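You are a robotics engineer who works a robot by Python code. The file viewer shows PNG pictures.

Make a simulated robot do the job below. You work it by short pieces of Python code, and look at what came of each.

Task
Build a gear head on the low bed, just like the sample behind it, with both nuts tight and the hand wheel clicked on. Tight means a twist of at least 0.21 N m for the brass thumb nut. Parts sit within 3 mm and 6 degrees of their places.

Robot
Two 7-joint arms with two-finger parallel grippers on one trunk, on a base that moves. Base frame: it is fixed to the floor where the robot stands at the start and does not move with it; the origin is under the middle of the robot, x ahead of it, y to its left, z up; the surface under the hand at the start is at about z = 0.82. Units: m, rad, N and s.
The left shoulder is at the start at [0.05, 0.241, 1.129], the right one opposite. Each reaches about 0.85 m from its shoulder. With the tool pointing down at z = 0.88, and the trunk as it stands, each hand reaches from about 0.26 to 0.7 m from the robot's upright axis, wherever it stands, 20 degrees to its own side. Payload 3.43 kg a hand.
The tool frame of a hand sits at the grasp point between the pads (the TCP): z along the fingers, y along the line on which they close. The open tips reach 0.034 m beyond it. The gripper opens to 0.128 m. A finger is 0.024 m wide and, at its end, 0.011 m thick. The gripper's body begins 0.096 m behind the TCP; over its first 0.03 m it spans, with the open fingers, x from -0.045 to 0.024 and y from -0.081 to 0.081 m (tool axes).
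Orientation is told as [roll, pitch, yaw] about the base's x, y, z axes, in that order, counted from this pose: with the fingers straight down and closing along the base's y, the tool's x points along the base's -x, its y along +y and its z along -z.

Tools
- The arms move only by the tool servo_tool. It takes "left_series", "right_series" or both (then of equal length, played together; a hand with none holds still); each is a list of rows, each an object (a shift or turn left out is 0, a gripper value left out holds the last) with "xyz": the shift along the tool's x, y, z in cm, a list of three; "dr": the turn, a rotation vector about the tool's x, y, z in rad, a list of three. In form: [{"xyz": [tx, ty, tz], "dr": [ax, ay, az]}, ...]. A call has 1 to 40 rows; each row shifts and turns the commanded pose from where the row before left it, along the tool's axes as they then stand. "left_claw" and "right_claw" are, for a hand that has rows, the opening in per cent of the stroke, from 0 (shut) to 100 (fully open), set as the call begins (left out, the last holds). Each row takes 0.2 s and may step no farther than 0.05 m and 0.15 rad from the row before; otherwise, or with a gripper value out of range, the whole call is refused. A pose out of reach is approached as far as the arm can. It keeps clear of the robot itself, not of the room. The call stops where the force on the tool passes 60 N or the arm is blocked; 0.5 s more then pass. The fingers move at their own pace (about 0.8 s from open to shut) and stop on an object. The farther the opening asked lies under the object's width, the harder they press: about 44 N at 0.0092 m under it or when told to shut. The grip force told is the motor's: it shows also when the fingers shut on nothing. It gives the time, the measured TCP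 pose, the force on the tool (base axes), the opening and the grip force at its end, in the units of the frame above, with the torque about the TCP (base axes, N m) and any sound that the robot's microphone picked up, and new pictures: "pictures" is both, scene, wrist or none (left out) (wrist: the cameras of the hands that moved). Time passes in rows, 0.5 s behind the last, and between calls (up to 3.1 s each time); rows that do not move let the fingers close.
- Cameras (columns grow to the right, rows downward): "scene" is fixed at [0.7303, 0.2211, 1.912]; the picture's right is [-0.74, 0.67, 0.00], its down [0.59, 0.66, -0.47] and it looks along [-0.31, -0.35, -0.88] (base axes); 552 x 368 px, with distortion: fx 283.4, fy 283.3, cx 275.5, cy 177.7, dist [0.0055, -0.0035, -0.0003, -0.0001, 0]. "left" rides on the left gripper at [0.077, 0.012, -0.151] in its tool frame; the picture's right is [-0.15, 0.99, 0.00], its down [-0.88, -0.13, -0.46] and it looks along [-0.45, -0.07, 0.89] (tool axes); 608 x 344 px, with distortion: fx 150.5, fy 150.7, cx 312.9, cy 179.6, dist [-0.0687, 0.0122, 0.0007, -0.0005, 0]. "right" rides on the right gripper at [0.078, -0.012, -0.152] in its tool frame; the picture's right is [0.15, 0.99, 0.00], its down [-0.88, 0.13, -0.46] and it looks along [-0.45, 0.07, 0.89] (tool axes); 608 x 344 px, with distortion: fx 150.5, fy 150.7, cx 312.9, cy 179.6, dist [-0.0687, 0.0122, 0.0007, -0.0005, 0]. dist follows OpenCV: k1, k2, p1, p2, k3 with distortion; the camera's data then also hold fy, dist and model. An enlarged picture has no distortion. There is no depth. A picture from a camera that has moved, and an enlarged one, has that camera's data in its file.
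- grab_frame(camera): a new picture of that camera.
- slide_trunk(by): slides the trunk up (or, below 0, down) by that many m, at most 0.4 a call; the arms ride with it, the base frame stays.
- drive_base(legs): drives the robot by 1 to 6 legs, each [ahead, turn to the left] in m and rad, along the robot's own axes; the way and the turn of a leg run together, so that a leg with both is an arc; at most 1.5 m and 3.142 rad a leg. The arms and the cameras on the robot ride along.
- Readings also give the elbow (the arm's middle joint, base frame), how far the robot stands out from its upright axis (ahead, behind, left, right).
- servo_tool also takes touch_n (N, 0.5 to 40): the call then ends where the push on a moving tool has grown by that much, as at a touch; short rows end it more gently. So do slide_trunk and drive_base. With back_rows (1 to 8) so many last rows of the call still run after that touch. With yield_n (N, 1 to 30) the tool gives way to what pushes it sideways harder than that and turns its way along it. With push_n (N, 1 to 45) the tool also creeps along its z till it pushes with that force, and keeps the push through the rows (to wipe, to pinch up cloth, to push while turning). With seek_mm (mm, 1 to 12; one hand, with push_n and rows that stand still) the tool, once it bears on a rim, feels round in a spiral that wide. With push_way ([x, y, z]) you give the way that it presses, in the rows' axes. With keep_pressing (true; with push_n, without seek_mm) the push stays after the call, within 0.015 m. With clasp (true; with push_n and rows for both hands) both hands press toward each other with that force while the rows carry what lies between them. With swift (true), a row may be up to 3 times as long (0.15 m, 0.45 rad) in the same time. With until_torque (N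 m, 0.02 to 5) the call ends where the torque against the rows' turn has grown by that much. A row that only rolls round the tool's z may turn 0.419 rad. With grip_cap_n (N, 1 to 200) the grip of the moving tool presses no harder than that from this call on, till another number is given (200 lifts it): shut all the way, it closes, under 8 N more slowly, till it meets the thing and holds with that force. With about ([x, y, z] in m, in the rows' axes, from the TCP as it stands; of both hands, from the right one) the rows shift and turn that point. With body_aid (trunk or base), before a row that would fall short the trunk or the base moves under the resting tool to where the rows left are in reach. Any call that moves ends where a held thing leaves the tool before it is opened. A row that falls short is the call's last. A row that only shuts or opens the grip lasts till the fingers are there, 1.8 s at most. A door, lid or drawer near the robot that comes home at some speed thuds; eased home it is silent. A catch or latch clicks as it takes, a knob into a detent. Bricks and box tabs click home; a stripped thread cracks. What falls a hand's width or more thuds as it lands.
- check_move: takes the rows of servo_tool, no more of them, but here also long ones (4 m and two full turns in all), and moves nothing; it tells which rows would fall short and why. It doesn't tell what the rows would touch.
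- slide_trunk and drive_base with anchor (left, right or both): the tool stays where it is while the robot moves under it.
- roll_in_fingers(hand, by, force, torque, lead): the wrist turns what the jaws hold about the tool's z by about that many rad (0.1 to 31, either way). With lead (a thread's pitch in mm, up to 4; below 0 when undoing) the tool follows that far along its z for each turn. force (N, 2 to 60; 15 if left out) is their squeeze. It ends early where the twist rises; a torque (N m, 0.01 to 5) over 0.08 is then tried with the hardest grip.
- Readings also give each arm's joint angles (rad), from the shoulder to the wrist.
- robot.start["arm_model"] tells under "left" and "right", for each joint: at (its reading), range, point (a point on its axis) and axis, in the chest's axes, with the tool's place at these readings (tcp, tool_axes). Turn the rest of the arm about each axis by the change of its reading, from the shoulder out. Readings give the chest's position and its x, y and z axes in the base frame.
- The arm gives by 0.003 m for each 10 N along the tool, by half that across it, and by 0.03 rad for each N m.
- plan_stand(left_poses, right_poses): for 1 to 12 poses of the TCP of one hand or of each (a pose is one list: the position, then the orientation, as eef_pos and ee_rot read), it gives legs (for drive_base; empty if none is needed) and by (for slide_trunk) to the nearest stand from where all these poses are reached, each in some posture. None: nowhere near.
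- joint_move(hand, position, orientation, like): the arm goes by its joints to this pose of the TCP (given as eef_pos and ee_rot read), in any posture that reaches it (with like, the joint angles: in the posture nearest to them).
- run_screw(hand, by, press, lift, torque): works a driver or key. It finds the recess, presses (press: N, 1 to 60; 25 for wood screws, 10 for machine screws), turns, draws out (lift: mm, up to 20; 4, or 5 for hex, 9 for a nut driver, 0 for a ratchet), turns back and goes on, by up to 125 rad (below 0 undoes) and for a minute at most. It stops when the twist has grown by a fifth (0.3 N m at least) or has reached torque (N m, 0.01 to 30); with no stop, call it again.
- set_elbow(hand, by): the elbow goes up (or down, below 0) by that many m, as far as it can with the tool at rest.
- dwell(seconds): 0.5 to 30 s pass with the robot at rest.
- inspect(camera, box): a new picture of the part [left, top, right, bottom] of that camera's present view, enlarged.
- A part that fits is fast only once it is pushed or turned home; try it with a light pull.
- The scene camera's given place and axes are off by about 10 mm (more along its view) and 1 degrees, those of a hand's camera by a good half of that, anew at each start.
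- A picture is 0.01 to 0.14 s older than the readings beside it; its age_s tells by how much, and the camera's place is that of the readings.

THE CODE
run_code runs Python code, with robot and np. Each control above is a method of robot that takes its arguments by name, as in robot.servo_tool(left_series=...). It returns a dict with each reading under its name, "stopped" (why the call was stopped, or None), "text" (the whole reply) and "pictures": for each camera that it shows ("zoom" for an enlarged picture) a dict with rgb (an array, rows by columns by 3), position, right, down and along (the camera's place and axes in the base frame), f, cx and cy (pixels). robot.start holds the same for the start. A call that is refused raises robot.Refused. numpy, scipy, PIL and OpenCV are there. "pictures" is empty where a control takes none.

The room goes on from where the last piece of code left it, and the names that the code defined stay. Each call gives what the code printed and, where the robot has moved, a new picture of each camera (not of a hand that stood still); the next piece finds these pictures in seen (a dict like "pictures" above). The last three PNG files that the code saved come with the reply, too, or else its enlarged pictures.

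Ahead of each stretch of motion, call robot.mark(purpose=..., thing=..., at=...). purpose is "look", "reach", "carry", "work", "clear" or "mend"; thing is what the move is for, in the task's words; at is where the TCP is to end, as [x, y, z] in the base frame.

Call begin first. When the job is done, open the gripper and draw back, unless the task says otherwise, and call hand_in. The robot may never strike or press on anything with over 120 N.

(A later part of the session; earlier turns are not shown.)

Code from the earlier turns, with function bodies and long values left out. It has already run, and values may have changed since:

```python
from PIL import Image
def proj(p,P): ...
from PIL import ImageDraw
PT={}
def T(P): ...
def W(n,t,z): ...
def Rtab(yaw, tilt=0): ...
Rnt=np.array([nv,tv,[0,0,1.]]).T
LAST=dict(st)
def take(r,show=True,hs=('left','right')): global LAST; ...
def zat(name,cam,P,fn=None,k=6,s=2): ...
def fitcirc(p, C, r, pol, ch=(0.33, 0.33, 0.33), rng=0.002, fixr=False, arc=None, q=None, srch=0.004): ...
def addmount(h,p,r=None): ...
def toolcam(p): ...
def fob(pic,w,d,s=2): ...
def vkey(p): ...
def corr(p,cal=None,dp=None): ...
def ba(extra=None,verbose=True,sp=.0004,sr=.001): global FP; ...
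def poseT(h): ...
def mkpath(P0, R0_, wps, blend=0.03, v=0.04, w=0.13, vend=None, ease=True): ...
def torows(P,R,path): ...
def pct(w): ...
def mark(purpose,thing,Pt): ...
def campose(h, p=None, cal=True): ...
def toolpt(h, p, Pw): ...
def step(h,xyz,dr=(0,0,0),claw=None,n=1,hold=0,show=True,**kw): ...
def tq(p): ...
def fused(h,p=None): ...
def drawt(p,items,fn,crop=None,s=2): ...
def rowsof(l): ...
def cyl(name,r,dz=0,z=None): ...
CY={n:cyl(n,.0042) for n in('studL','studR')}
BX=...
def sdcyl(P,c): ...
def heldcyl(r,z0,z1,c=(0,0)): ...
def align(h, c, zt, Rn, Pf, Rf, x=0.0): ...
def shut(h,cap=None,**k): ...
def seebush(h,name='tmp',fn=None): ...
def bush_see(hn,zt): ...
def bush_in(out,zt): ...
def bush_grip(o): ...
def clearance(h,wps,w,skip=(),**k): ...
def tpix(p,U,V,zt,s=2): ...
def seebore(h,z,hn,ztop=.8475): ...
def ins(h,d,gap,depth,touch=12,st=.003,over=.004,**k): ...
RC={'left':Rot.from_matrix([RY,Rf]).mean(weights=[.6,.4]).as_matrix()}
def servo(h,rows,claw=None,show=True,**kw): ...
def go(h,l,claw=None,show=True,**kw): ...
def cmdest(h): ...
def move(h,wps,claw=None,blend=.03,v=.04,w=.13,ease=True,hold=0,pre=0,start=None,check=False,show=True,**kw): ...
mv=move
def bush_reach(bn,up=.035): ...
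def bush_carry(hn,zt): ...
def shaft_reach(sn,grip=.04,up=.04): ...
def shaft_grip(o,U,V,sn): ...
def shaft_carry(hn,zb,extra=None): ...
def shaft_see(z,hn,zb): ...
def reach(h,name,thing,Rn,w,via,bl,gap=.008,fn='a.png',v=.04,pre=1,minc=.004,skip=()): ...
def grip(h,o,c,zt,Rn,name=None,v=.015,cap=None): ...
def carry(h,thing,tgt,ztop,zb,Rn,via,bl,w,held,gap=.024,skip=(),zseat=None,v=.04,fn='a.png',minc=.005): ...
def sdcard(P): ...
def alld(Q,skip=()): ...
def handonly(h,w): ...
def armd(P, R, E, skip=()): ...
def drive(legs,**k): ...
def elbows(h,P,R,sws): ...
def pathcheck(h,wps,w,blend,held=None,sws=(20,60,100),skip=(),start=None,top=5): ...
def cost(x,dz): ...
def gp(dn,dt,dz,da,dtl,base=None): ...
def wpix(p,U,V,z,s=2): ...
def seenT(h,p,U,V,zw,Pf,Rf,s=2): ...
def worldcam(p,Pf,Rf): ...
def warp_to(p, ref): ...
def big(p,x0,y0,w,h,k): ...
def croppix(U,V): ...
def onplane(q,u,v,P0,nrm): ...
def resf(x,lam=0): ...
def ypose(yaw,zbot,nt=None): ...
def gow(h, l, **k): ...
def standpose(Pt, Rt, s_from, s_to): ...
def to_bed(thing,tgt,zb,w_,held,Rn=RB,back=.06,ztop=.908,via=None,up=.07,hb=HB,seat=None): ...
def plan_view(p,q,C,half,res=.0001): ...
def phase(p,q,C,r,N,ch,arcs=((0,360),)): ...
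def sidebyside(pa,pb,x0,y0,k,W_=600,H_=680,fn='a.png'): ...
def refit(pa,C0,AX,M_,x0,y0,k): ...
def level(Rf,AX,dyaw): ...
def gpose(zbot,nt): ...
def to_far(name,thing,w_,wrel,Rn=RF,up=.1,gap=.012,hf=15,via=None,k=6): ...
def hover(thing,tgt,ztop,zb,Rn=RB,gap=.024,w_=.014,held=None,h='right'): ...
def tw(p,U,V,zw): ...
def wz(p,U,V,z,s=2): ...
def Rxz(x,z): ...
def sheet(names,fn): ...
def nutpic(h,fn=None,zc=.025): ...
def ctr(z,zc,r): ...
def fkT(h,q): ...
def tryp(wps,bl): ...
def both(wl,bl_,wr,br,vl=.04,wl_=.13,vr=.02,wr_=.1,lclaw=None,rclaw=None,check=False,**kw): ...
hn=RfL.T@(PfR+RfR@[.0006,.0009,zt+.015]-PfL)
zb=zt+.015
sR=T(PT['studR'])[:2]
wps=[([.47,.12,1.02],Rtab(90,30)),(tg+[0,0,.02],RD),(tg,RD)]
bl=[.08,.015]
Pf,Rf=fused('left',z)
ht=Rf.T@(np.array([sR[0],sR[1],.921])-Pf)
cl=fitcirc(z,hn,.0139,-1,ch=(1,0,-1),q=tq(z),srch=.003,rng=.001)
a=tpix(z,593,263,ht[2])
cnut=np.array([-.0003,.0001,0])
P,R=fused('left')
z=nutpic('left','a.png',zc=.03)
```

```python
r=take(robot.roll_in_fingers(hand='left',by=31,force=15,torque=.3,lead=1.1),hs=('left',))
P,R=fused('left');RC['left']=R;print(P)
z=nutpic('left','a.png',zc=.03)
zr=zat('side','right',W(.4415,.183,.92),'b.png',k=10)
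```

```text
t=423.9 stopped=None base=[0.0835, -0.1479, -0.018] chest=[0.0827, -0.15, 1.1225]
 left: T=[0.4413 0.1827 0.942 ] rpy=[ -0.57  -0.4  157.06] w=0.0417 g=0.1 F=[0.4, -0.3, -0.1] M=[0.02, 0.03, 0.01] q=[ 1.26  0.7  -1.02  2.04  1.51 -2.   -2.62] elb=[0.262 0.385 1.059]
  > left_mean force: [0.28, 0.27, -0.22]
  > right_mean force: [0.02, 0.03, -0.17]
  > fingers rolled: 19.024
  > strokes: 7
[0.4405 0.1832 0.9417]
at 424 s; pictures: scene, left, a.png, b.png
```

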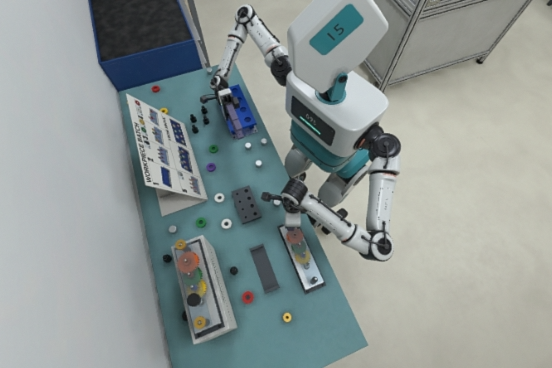

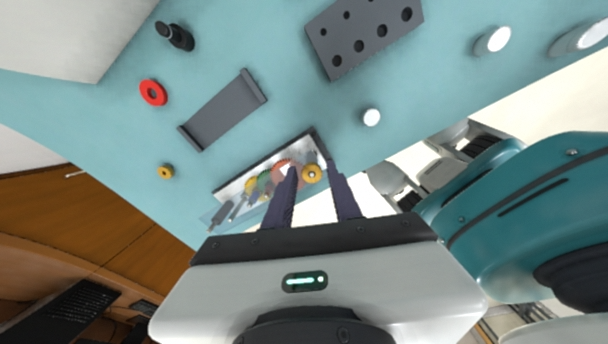

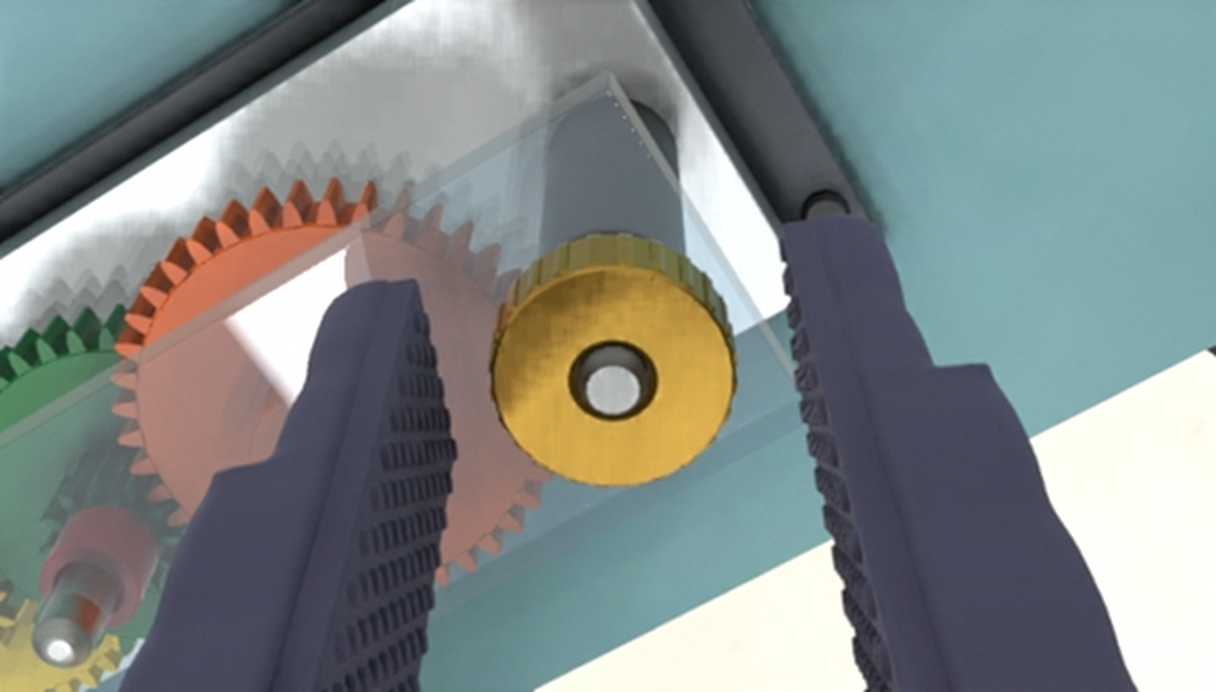

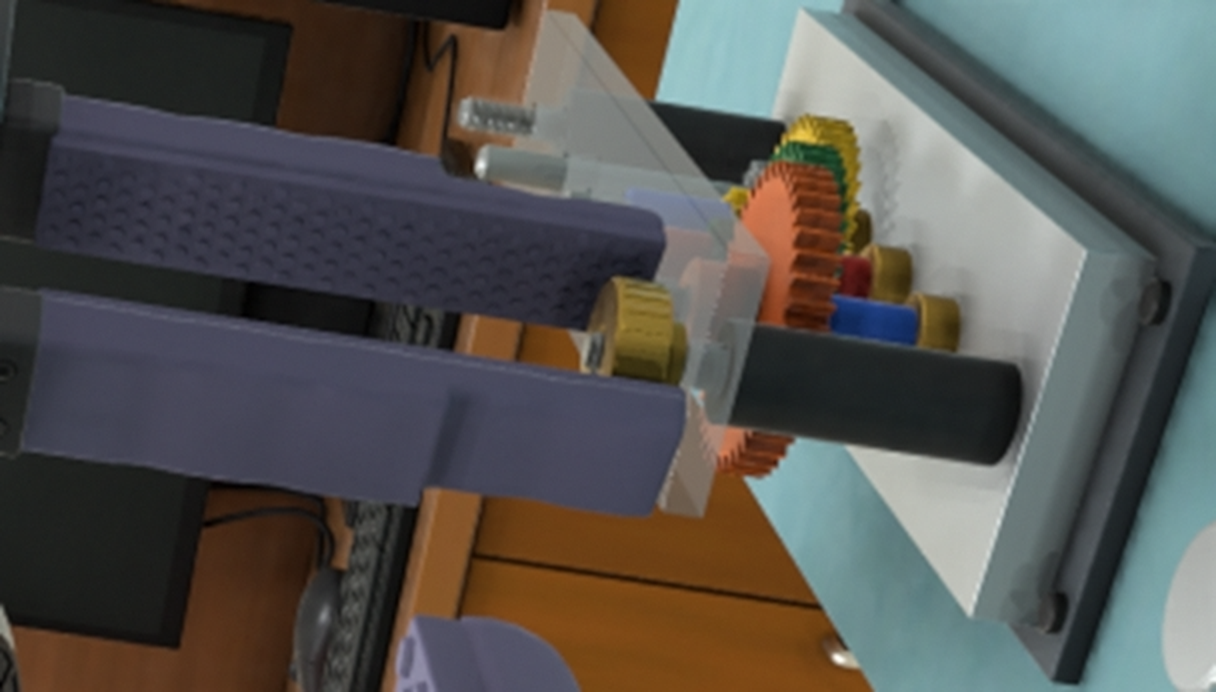

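```python
print(LAST['text'][-900:]);print({k:v for k,v in LAST.items() if not k.startswith(('left_','right_','text'))})
zr=zat('side2','right',W(.4415,.183,.91),'b.png',k=20)
q_=corr(zr)
im=Image.open('b.png');d_=ImageDraw.Draw(im)
for zz in(.8945,.9005,.905,.91,.915,.921):
    uv=(proj(q_,[W(.4415-.02,.183,zz),W(.4415+.02,.183,zz)])+.5)*2-.5;d_.line([tuple(uv[0]),tuple(uv[1])],fill=(255,0,255));d_.text(tuple(uv[0]),str(zz),fill=(255,255,0))
im.save('b.png')
```

```text
07, 2.382]
left_ft_force: [0.4, -0.3, -0.1]
left_mean force: [0.28, 0.27, -0.22]
left_ft_torque: [0.02, 0.03, 0.01]
left_gripper_width: 0.0417
left_grasp_force: 0.1
left_joint angles: [1.265, 0.696, -1.019, 2.04, 1.506, -1.998, -2.62]
left_elbow: [0.3808, 0.2683, 1.0591]
right_eef_pos: [0.3948, -0.3723, 1.0283]
right_ee_rot: [-1.572, 0.004, 2.786]
right_ft_force: [0.1, 0.3, -0.6]
right_mean force: [0.02, 0.03, -0.17]
right_ft_torque: [0.01, 0.0, 0.04]
right_gripper_width: 0.0414
right_grasp_force: 0.1
right_joint angles: [1.124, 1.864, -1.588, 2.29, 0.192, 0.852, -0.572]
right_elbow: [0.0575, -0.6949, 1.1543]
trunk travel left (down, up): [-0.294, 0.107]
robot x, y, heading: [0.0835, -0.1479, -0.018]
stands out: [0.463, 0.28, 0.497, 0.602]
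chest position: [0.0827, -0.15, 1.1225]
chest axes: [[0.9999, -0.0167, 0.0], [0.0167, 0.9999, 0.0], [0.0, 0.0, 1.0]]
fingers rolled: 19.024
strokes: 7
{'stopped': None, 'time_s': 423.9, 'trunk travel left (down, up)': [-0.294, 0.107], 'robot x, y, heading': [0.0835, -0.1479, -0.018], 'stands out': [0.463, 0.28, 0.497, 0.602], 'chest position': [0.0827, -0.15, 1.1225], 'chest axes': [[0.9999, -0.0167, 0.0], [0.0167, 0.9999, 0.0], [0.0, 0.0, 1.0]], 'fingers rolled': 19.024, 'strokes': 7}
at 424 s; pictures: b.png
```

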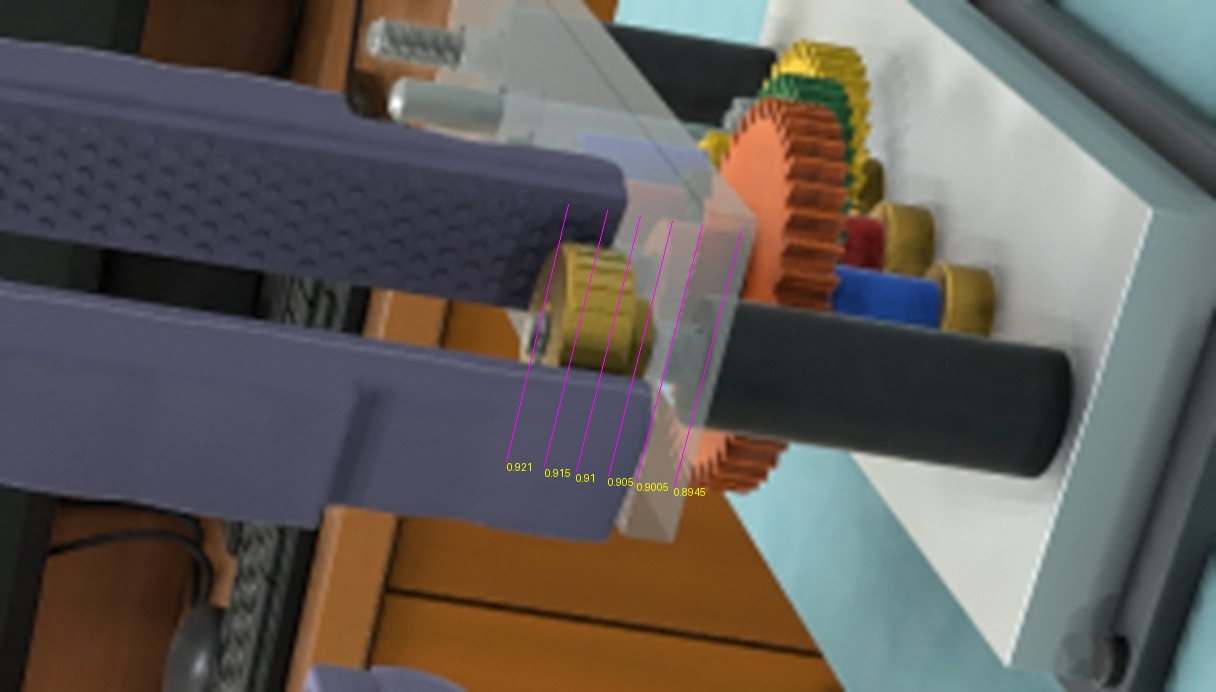

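```python
r=go('left',[[0,0,0]],grip_cap_n=200,show=False)
r=take(robot.roll_in_fingers(hand='left',by=31,force=15,torque=.3,lead=1.2),hs=('left',))
P,R=fused('left');RC['left']=R;print(P)
z=nutpic('left','a.png',zc=.03)
zr=zat('side2','right',W(.4415,.183,.91),'b.png',k=20)
```

```text
t=470.5 stopped=the twist at the wrist rose to the torque asked for base=[0.0835, -0.1479, -0.018] chest=[0.0827, -0.15, 1.1225]
 left: T=[0.4409 0.1841 0.9421] rpy=[ -0.06   0.4  -62.32] w=0.0411 g=0.0 F=[-0.8, 0.5, 0.2] M=[0.02, 0.0, 0.02] q=[ 1.23  0.68 -0.98  2.04  1.49 -2.02 -0.17] elb=[0.26  0.384 1.051]
  > left_mean force: [0.29, 0.02, -0.04]
  > right_mean force: [0.16, 0.0, 0.06]
  > fingers rolled: 6.946
  > strokes: 5
  > stopped: the twist at the wrist rose to the torque asked for
[0.4414 0.1834 0.9416]
at 471 s; pictures: scene, left, a.png, b.png
```

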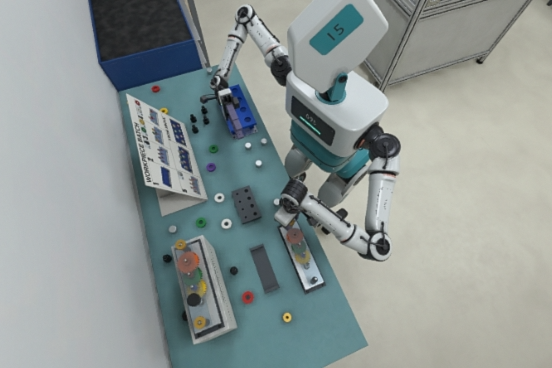

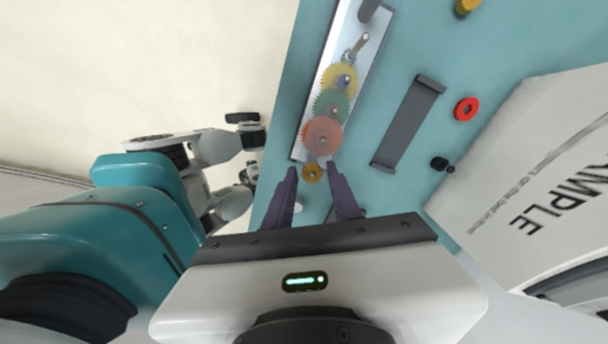

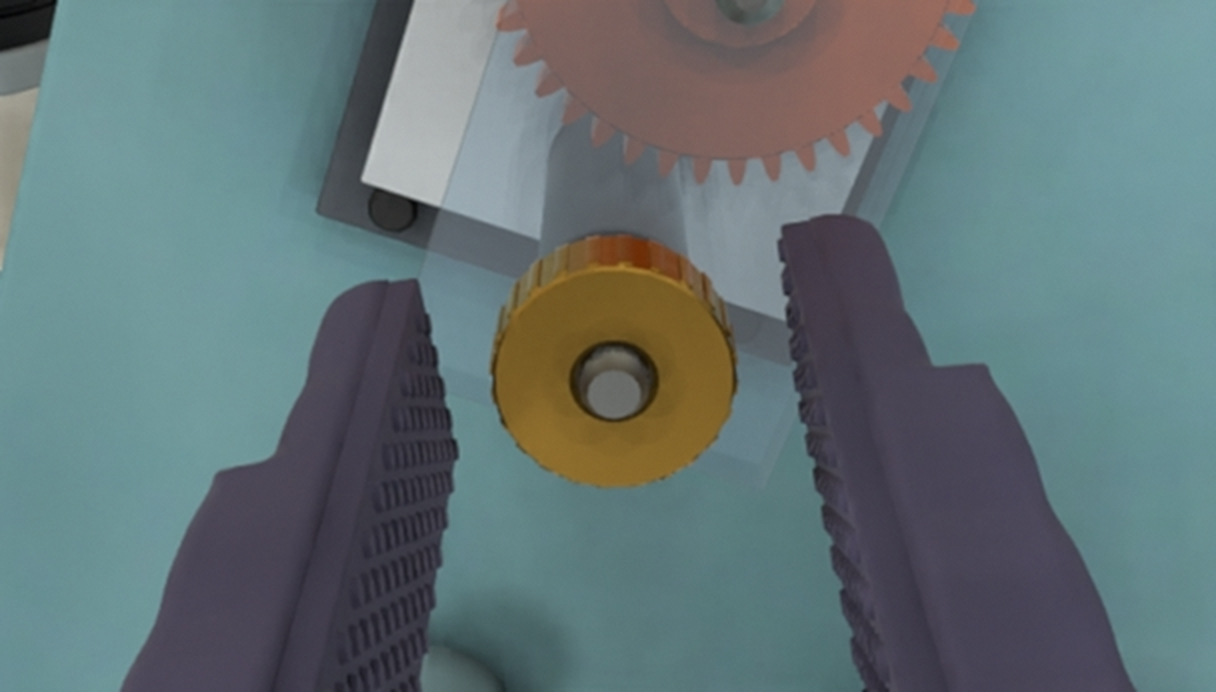

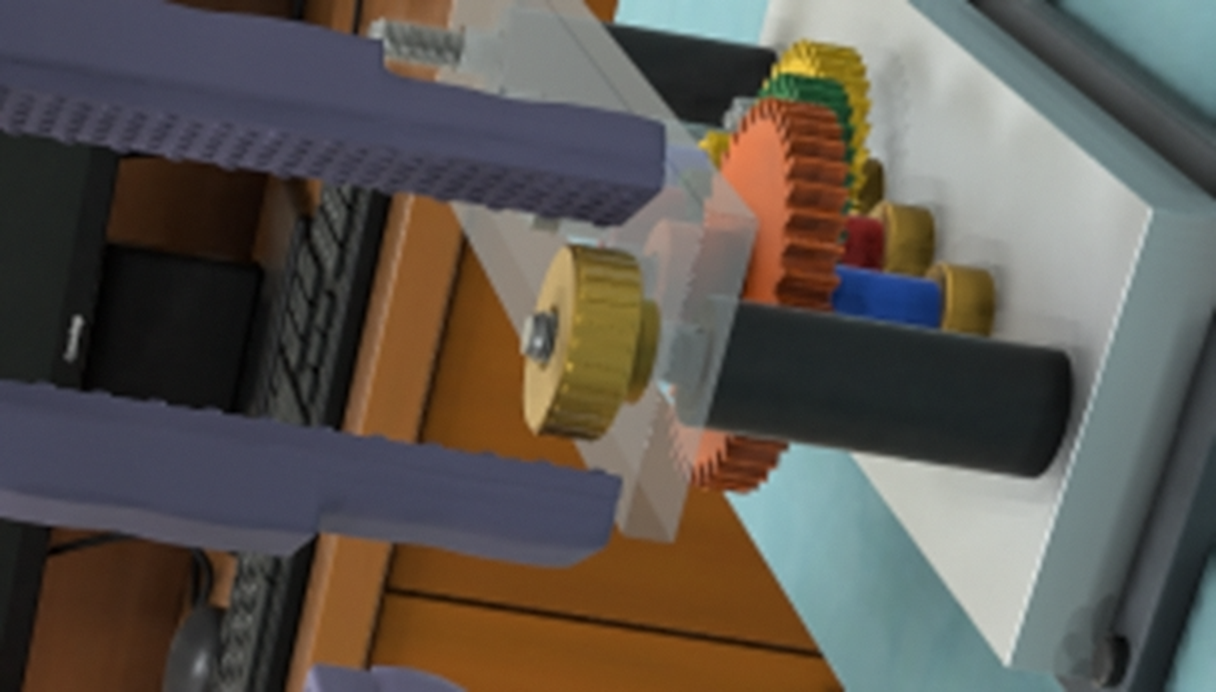

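```python
CY['nutR']=[.4413,.1831,.0142,.9195];BX['cover2']=([.417,.167,.8945],[.468,.411,.9035])
P,R=fused('left');b=T(PT['nutA']);RN=Rtab(40)
via=[(P+[0,0,.012],R),(P+[.003,.005,.05],None),([.53,.39,.985],None)]
wps=via+[([b[0],b[1],.91],RN),([b[0],b[1],.88],RN)];bl=[.004,.03,.08,.015]
print(pathcheck('left',wps,.042,bl,sws=(75,105),top=6))
t_=mv('left',wps+[([b[0],b[1],.855],RN)],blend=bl+[.005],check=True)['text'];print(t_);assert 'every' in t_
mark('reach','brass thumb nut',[b[0],b[1],.856])
mv('left',wps,blend=bl,v=.04)
z=zat('at_nutA','left',PT['nutA'],'a.png');addmount('left',z)
Pf,Rf=fused('left',z);ht=Rf.T@(b-Pf);o=(z,Pf,Rf,ht);print('pred top',ht,(proj(tq(z),ht)+.5)*2-.5)
```

```text
[('nutR', 6.6, 0), ('cover2', 11.9, 0), ('nutA', 12.3, 51), ('studR', 16.2, 1), ('TR', 23.2, 0), ('S4', 24.7, 0)] of 52
0.006631240333132872
every row is in reach
t=474.4 stopped=None base=[0.0834, -0.1479, -0.018] chest=[0.0835, -0.1498, 1.1334]
 left: T=[0.5717 0.4677 0.8805] rpy=[ 0.23  0.   39.89] w=0.0411 g=0.0 F=[-0.2, -0.5, -1.3] M=[-0.03, -0.01, -0.03] q=[ 1.46  0.62 -1.36  0.74  1.4  -1.61  0.46] elb=[0.289 0.374 1.108]
  > left joints allow a turn about the tool's z of: [3.316, -2.443]
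  rows 17 err mm [0.4 0.6 0.1] deg [ 0.18  0.17 -0.14]
pred top [ 0.0007 -0.0004  0.0461] [601.8781 346.7667]
at 474 s; pictures: scene, left, a.png
```

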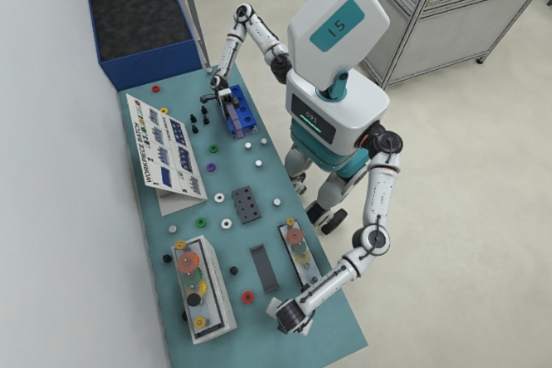

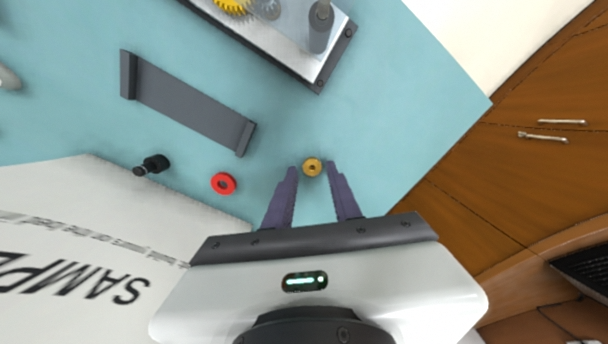

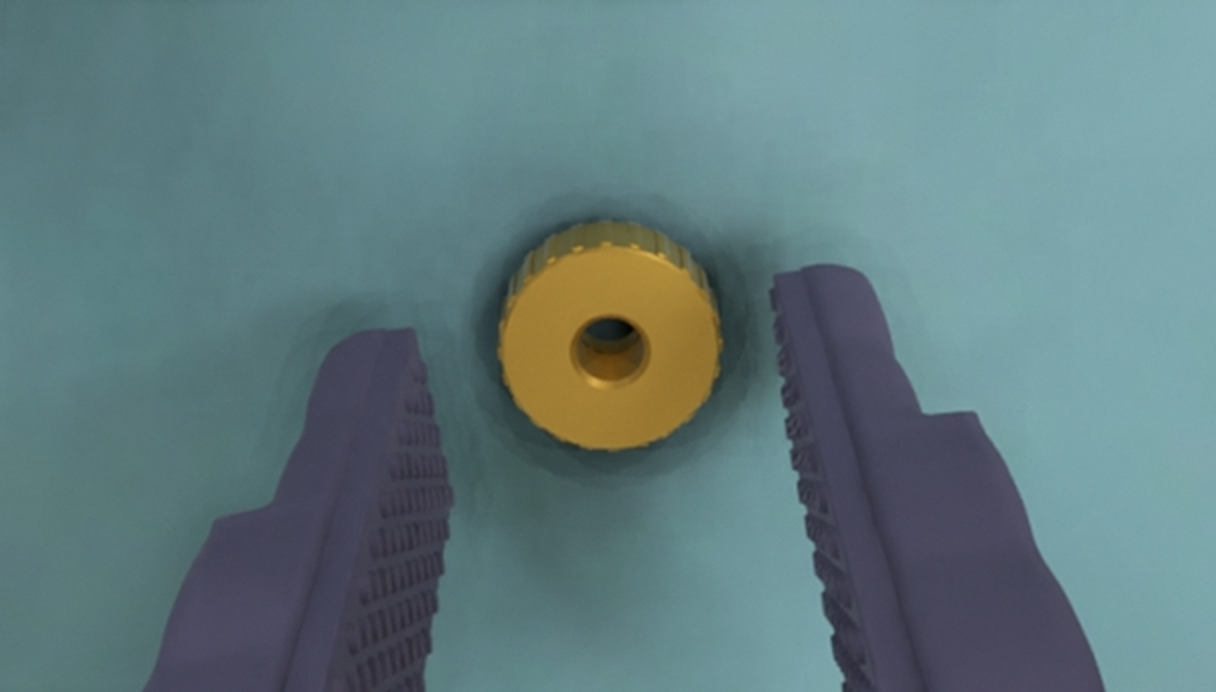

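```python
c=tpix(z,610,351,ht[2]);print(c)
tgt=align('left',c,.0213,RN,Pf,Rf)
move('left',[(tgt+[0,0,.008],RN),(tgt,RN)],start=(Pf,RC['left']),v=.012,blend=.003,touch_n=4)
r=shut('left',12)
if r['left_grasp_force']<9: r=shut('left')
Pg=fused('left')[0];zt=Pg[2]-(Pf[2]-c[2]);zb=zt+.015;print('zt',zt,Pg);CY.pop('nutA')
z1=nutpic('left','b.png');cl=fitcirc(z1,[0,0,zt],.0139,-1,ch=(1,0,-1),q=tq(z1),srch=.003,rng=.001);print(cl)
assert .026<r['left_gripper_width']<.028 and np.linalg.norm(cl[0][:2])<.002
held=heldcyl(.014,zt,zb);sL=np.array([.4425,.3962]);RD=Rtab(100)
tg=np.r_[sL-RD[:2,0]*.004,.921+.028+zb]
wps=[(Pg+[0,0,.03],RN),([Pg[0]-.01,Pg[1]-.005,1.0],None),(tg+[0,0,.015],RD),(tg,RD)];bl=[.005,.06,.012]
assert pathcheck('left',wps,.027,bl,held=held,sws=(75,105),skip=('table',))>.01
mark('carry','brass thumb nut',[sL[0],sL[1],.921+zb])
r=mv('left',wps,blend=bl,v=.018,w=.1)
z=nutpic('left','a.png',zc=.04);Pf,Rf=fused('left',z)
ht=Rf.T@(np.array([sL[0],sL[1],.921])-Pf);print('pred',ht,(proj(tq(z),ht)+.5)*2-.5)
cl=fitcirc(z,[0,0,zt],.0139,-1,ch=(1,0,-1),q=tq(z),srch=.003,rng=.001);print(cl)
```

```text
[-0.      0.0005  0.0461]
t=475.8 stopped=None base=[0.0835, -0.1479, -0.018] chest=[0.0838, -0.1499, 1.1334]
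 left: T=[0.5731 0.4677 0.8532] rpy=[-0.23 -0.23 39.89] w=0.0411 g=0.1 F=[-0.6, -0.8, -1.0] M=[0.01, 0.01, 0.0] q=[ 1.42  0.63 -1.35  0.74  1.4  -1.56  0.45] elb=[0.289 0.376 1.097]
  > left joints allow a turn about the tool's z of: [3.316, -2.443]
  rows 4 err mm [ 0.2  0.5 -1.3] deg [ 0.02 -0.34 -0.08]
t=477.6 stopped=None base=[0.0835, -0.1479, -0.018] chest=[0.0836, -0.1498, 1.1334]
 left: T=[0.5732 0.4676 0.8531] rpy=[-0.23 -0.23 39.89] w=0.0274 g=11.8 F=[-0.1, 0.6, -1.3] M=[0.01, 0.01, 0.0] q=[ 1.42  0.63 -1.35  0.74  1.4  -1.56  0.45] elb=[0.289 0.376 1.097]
  > left_mean force: [0.03, -0.13, -0.02]
  > right_mean force: [0.07, -0.01, 0.03]
  > left joints allow a turn about the tool's z of: [3.316, -2.443]
zt 0.019868654748730452 [0.572  0.4681 0.8539]
(array([0.0007, 0.0001, 0.0199]), np.float64(0.013927538236277447), np.float64(0.9583333333333334), np.float64(9.631002170340977e-05))
[('studL', 28.1, 34), ('cover2', 45.5, 34), ('S1', 50.2, 34), ('TL', 54.0, 34), ('restbars', 80.5, 0)] of 35
t=481.2 stopped=None base=[0.0835, -0.1479, -0.018] chest=[0.082, -0.1509, 1.1274]
 left: T=[0.4427 0.3981 0.9866] rpy=[  0.4   -0.06 100.06] w=0.0274 g=12.4 F=[-0.9, 0.1, 0.1] M=[-0.01, 0.01, -0.02] q=[ 1.59  1.09 -1.29  1.63  1.6  -1.87  1.95] elb=[0.159 0.439 1.136]
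  > left joints allow a turn about the tool's z of: [4.887, -1.047]
  rows 17 err mm [ 0.2 -2.5  2.8] deg [-0.07  0.39 -0.01]
pred [ 0.0015 -0.0007  0.0656] [616.0774 257.2339]
(array([0.0005, 0.0001, 0.0199]), np.float64(0.01367990273625549), np.float64(0.8333333333333334), np.float64(7.657948641027921e-05))
at 481 s; pictures: scene, left, b.png, a.png
```

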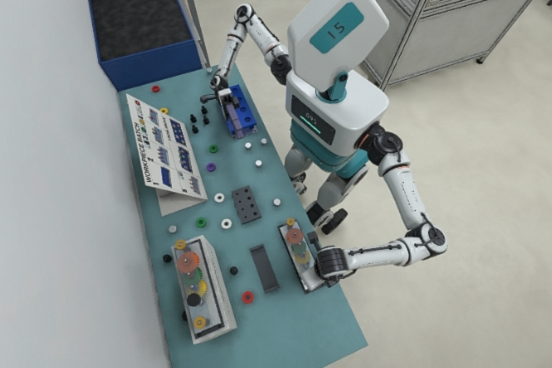

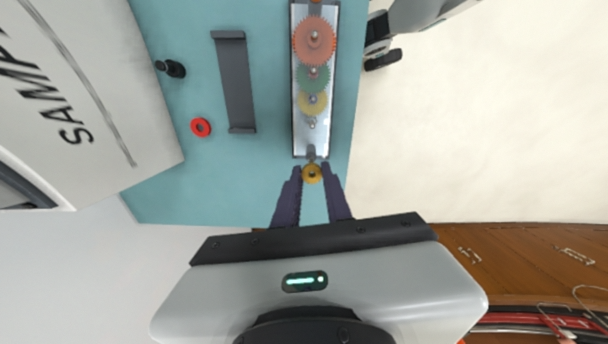

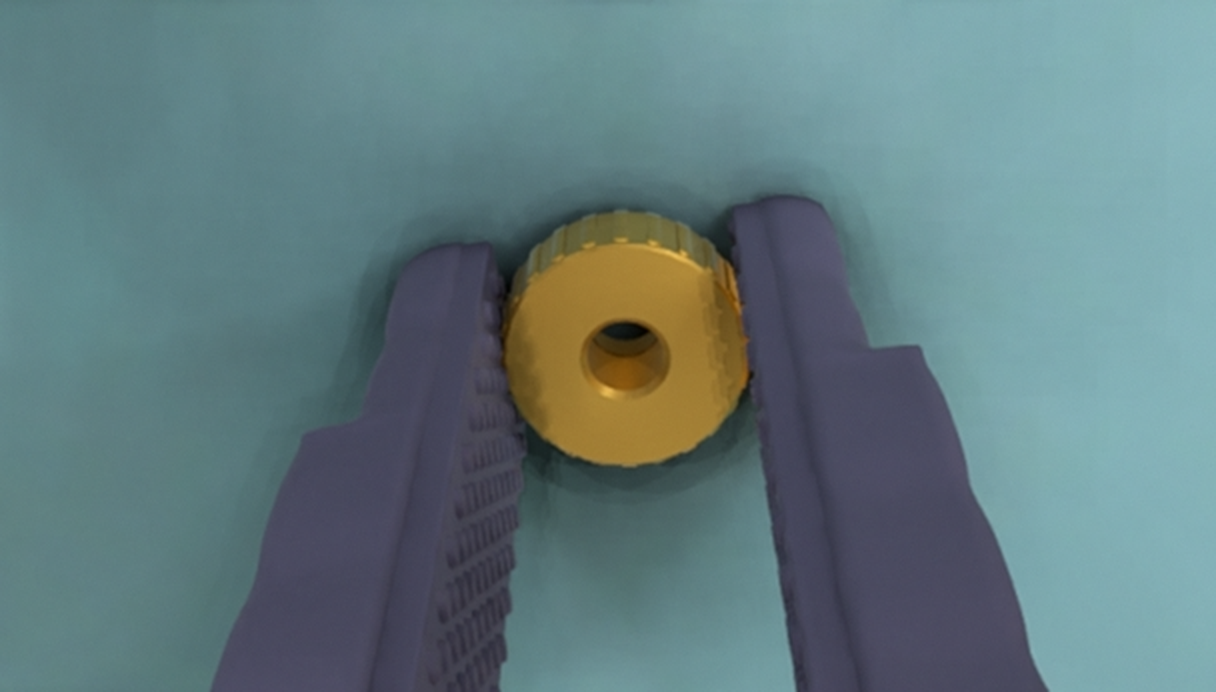

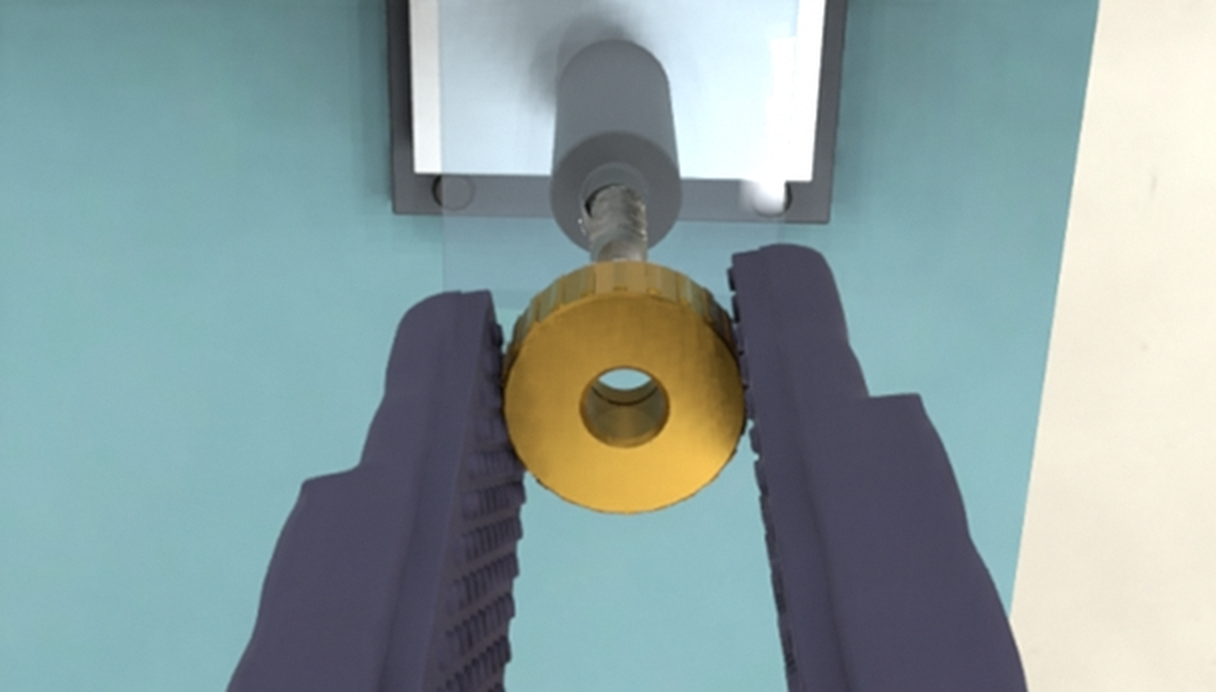

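```python
a=tpix(z,620,258,ht[2]);a2=tpix(z,616,191,ht[2]+.0255);print(a,a2,Pf+Rf@a,Pf+Rf@a2)
cnut=np.array([.0005,.0001,0])
P=ins('left',a-cnut,ht[2]-zb,.010,st=.002,touch=5,over=.002)
print('nut bottom',P[2]-zb,Rnt.T@np.array(LAST['left_ft_force']))
z=nutpic('left','a.png',zc=.03)
```

```text
[ 0.0013 -0.0002  0.0656] [ 0.0023 -0.0006  0.0911] [0.442  0.3963 0.921 ] [0.4424 0.3953 0.8955]
t=484.0 stopped=None base=[0.0835, -0.1479, -0.018] chest=[0.0819, -0.1511, 1.1274]
 left: T=[0.4423 0.397  0.9425] rpy=[ 0.29  0.06 99.94] w=0.0274 g=12.4 F=[0.5, -0.7, 2.3] M=[0.0, 0.0, -0.04] q=[ 1.5   1.11 -1.31  1.66  1.56 -1.77  1.95] elb=[0.15  0.436 1.119]
  > left joints allow a turn about the tool's z of: [4.887, -1.047]
TCP [0.4415 0.3974 0.9426]
nut bottom 0.907702845884315 [ 0.7142 -0.4795  2.3   ]
at 484 s; pictures: scene, left, a.png
```

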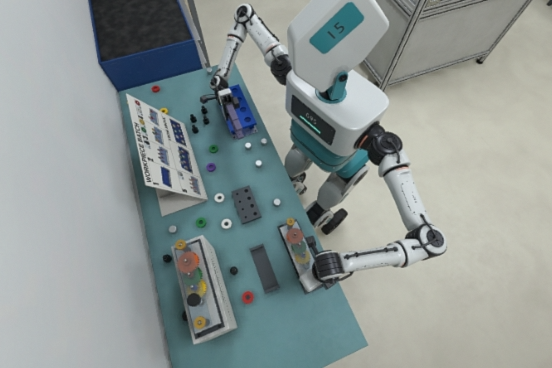

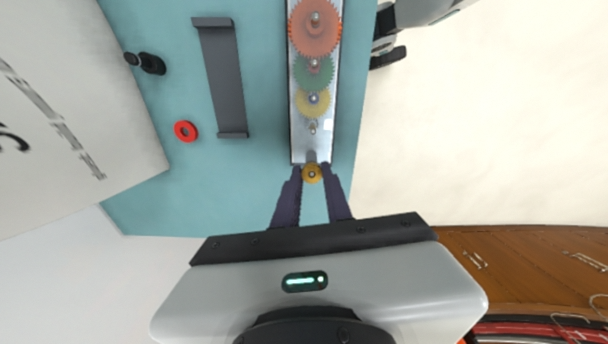

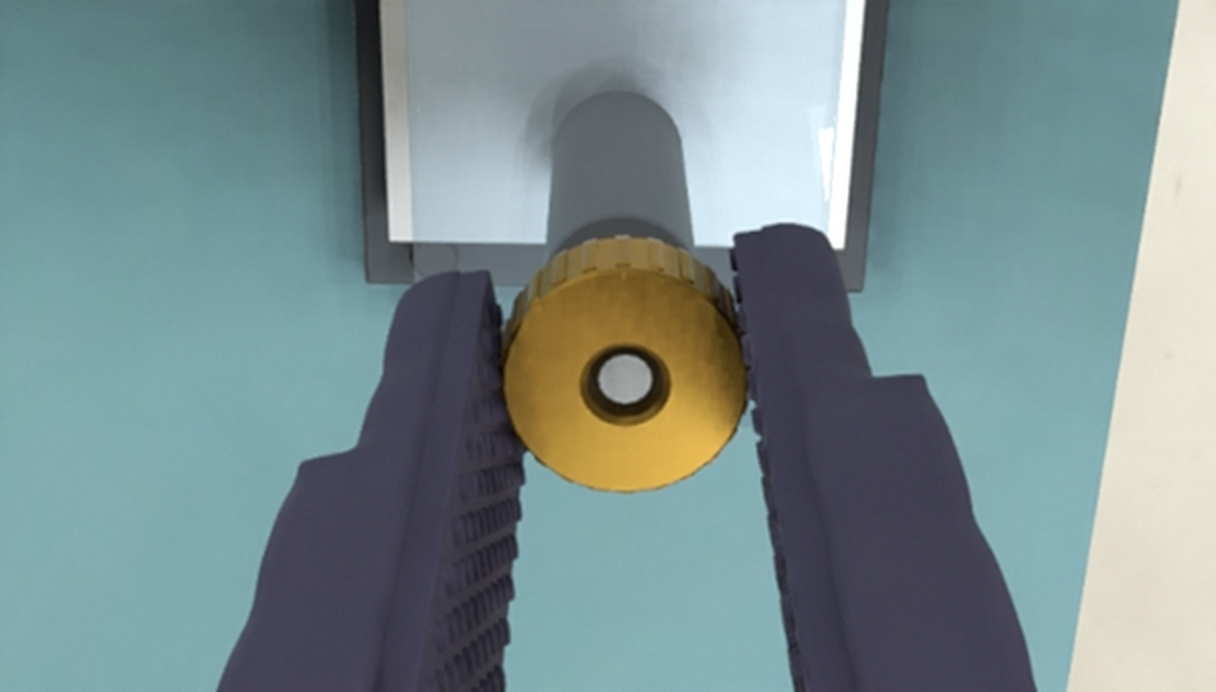

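```python
mark('work','brass thumb nut',[.442,.397,.941])
r=go('left',[[0,0,0,0,0,.15]]+[[0,0,0,0,0,.33]]*13+[[0,0,0,0,0,.15]],push_n=3,until_torque=.15,about=[.0005,.0001,0])
P,R=fused('left');RC['left']=R;print(P,'nut bottom',P[2]-zb,Rnt.T@np.array(LAST['left_ft_force']))
assert r['stopped'] is None
r=take(robot.roll_in_fingers(hand='left',by=31,force=15,torque=.3,lead=.4),hs=('left',))
P,R=fused('left');RC['left']=R;print(P)
z=nutpic('left','a.png',zc=.03)
zr=zat('side2','right',W(.4415,.3,.91),'b.png',k=16)
```

```text
t=487.4 stopped=None base=[0.0835, -0.1479, -0.018] chest=[0.0819, -0.1513, 1.1274]
 left: T=[0.4412 0.3963 0.9417] rpy=[   0.17   -0.17 -163.11] w=0.0273 g=11.7 F=[-0.1, -3.0, 2.3] M=[-0.01, 0.0, 0.06] q=[ 1.39  1.1  -1.18  1.67  1.52 -1.81 -2.64] elb=[0.154 0.438 1.108]
  > left joints allow a turn about the tool's z of: [0.349, -5.585]
[0.441  0.3961 0.9418] nut bottom 0.9069575889196175 [ 0.9612 -2.8436  2.3   ]
t=556.3 stopped=None base=[0.0835, -0.1479, -0.018] chest=[0.0827, -0.1512, 1.1265]
 left: T=[0.4429 0.3961 0.9401] rpy=[   0.11    0.4  -164.78] w=0.0423 g=0.2 F=[-0.5, -0.8, 0.2] M=[0.01, 0.0, -0.01] q=[ 1.13  1.02 -0.82  1.68  1.37 -1.96 -2.69] elb=[0.163 0.429 1.065]
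  > left_mean force: [-0.25, -0.1, -0.82]
  > right_mean force: [-0.01, 0.07, 0.16]
  > fingers rolled: 18.85
  > strokes: 7
[0.4423 0.3965 0.9402]
at 556 s; pictures: scene, left, a.png, b.png
```

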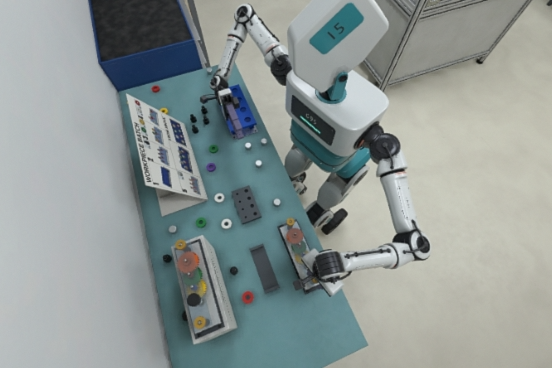

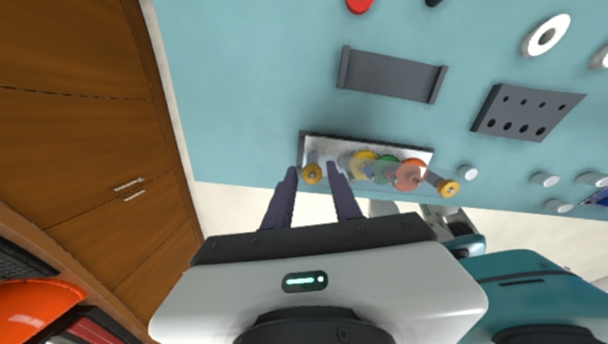

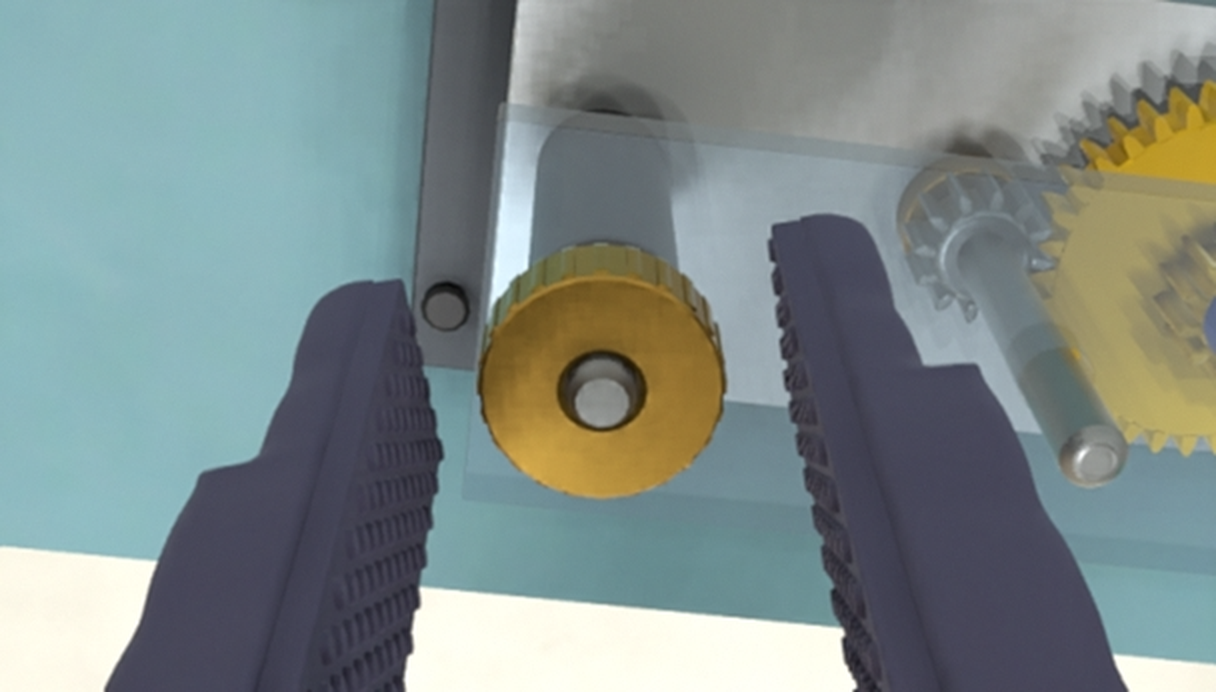

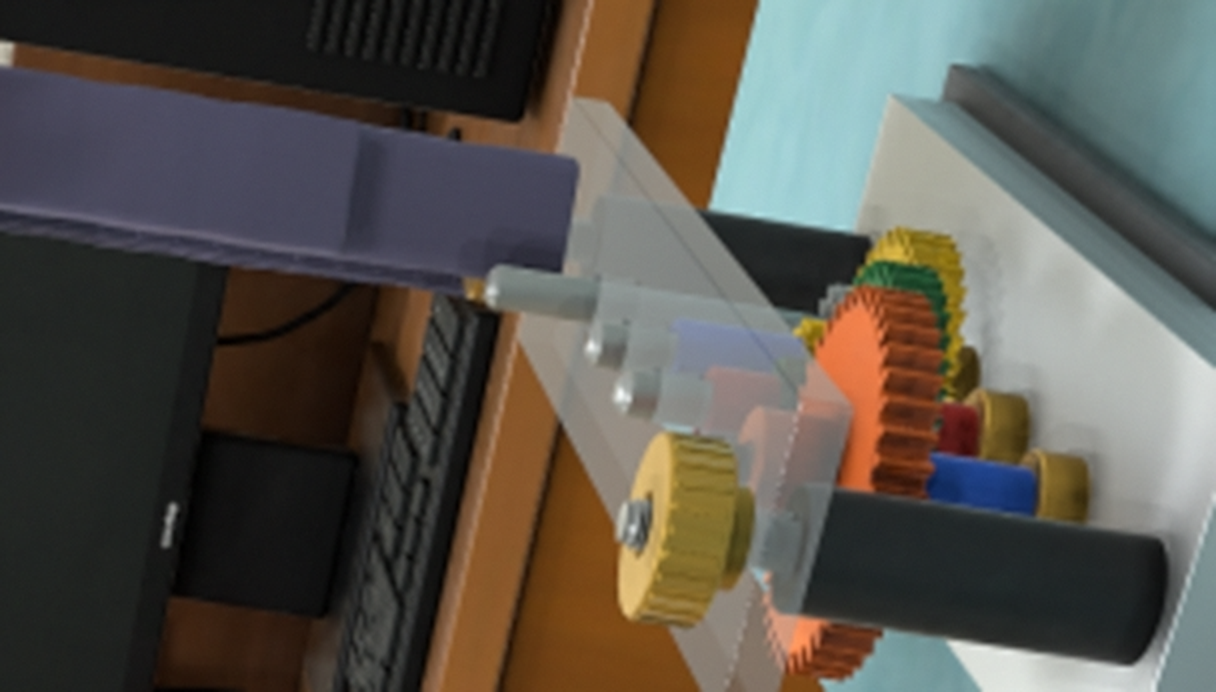

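```python
r=go('left',[[0,0,0]],grip_cap_n=200,show=False)
r=take(robot.roll_in_fingers(hand='left',by=15,force=15,torque=.3,lead=.4),hs=('left',))
P,R=fused('left');RC['left']=R;print(P)
z=nutpic('left','a.png',zc=.03)
zr=zat('side2','right',W(.4415,.3,.91),'b.png',k=16)
```

```text
t=593.2 stopped=the twist at the wrist rose to the torque asked for base=[0.0835, -0.1479, -0.018] chest=[0.0827, -0.1512, 1.1265]
 left: T=[0.4426 0.3961 0.9397] rpy=[  0.17   0.23 -91.94] w=0.0425 g=0.0 F=[0.1, 0.3, 0.6] M=[-0.01, 0.01, 0.02] q=[ 1.1   1.   -0.77  1.68  1.35 -1.98 -1.42] elb=[0.167 0.428 1.056]
  > left_mean force: [0.02, -0.18, 0.3]
  > right_mean force: [-0.01, 0.17, -0.09]
  > fingers rolled: 4.992
  > strokes: 4
  > stopped: the twist at the wrist rose to the torque asked for
[0.442  0.3963 0.9396]
at 593 s; pictures: scene, left, a.png, b.png
```

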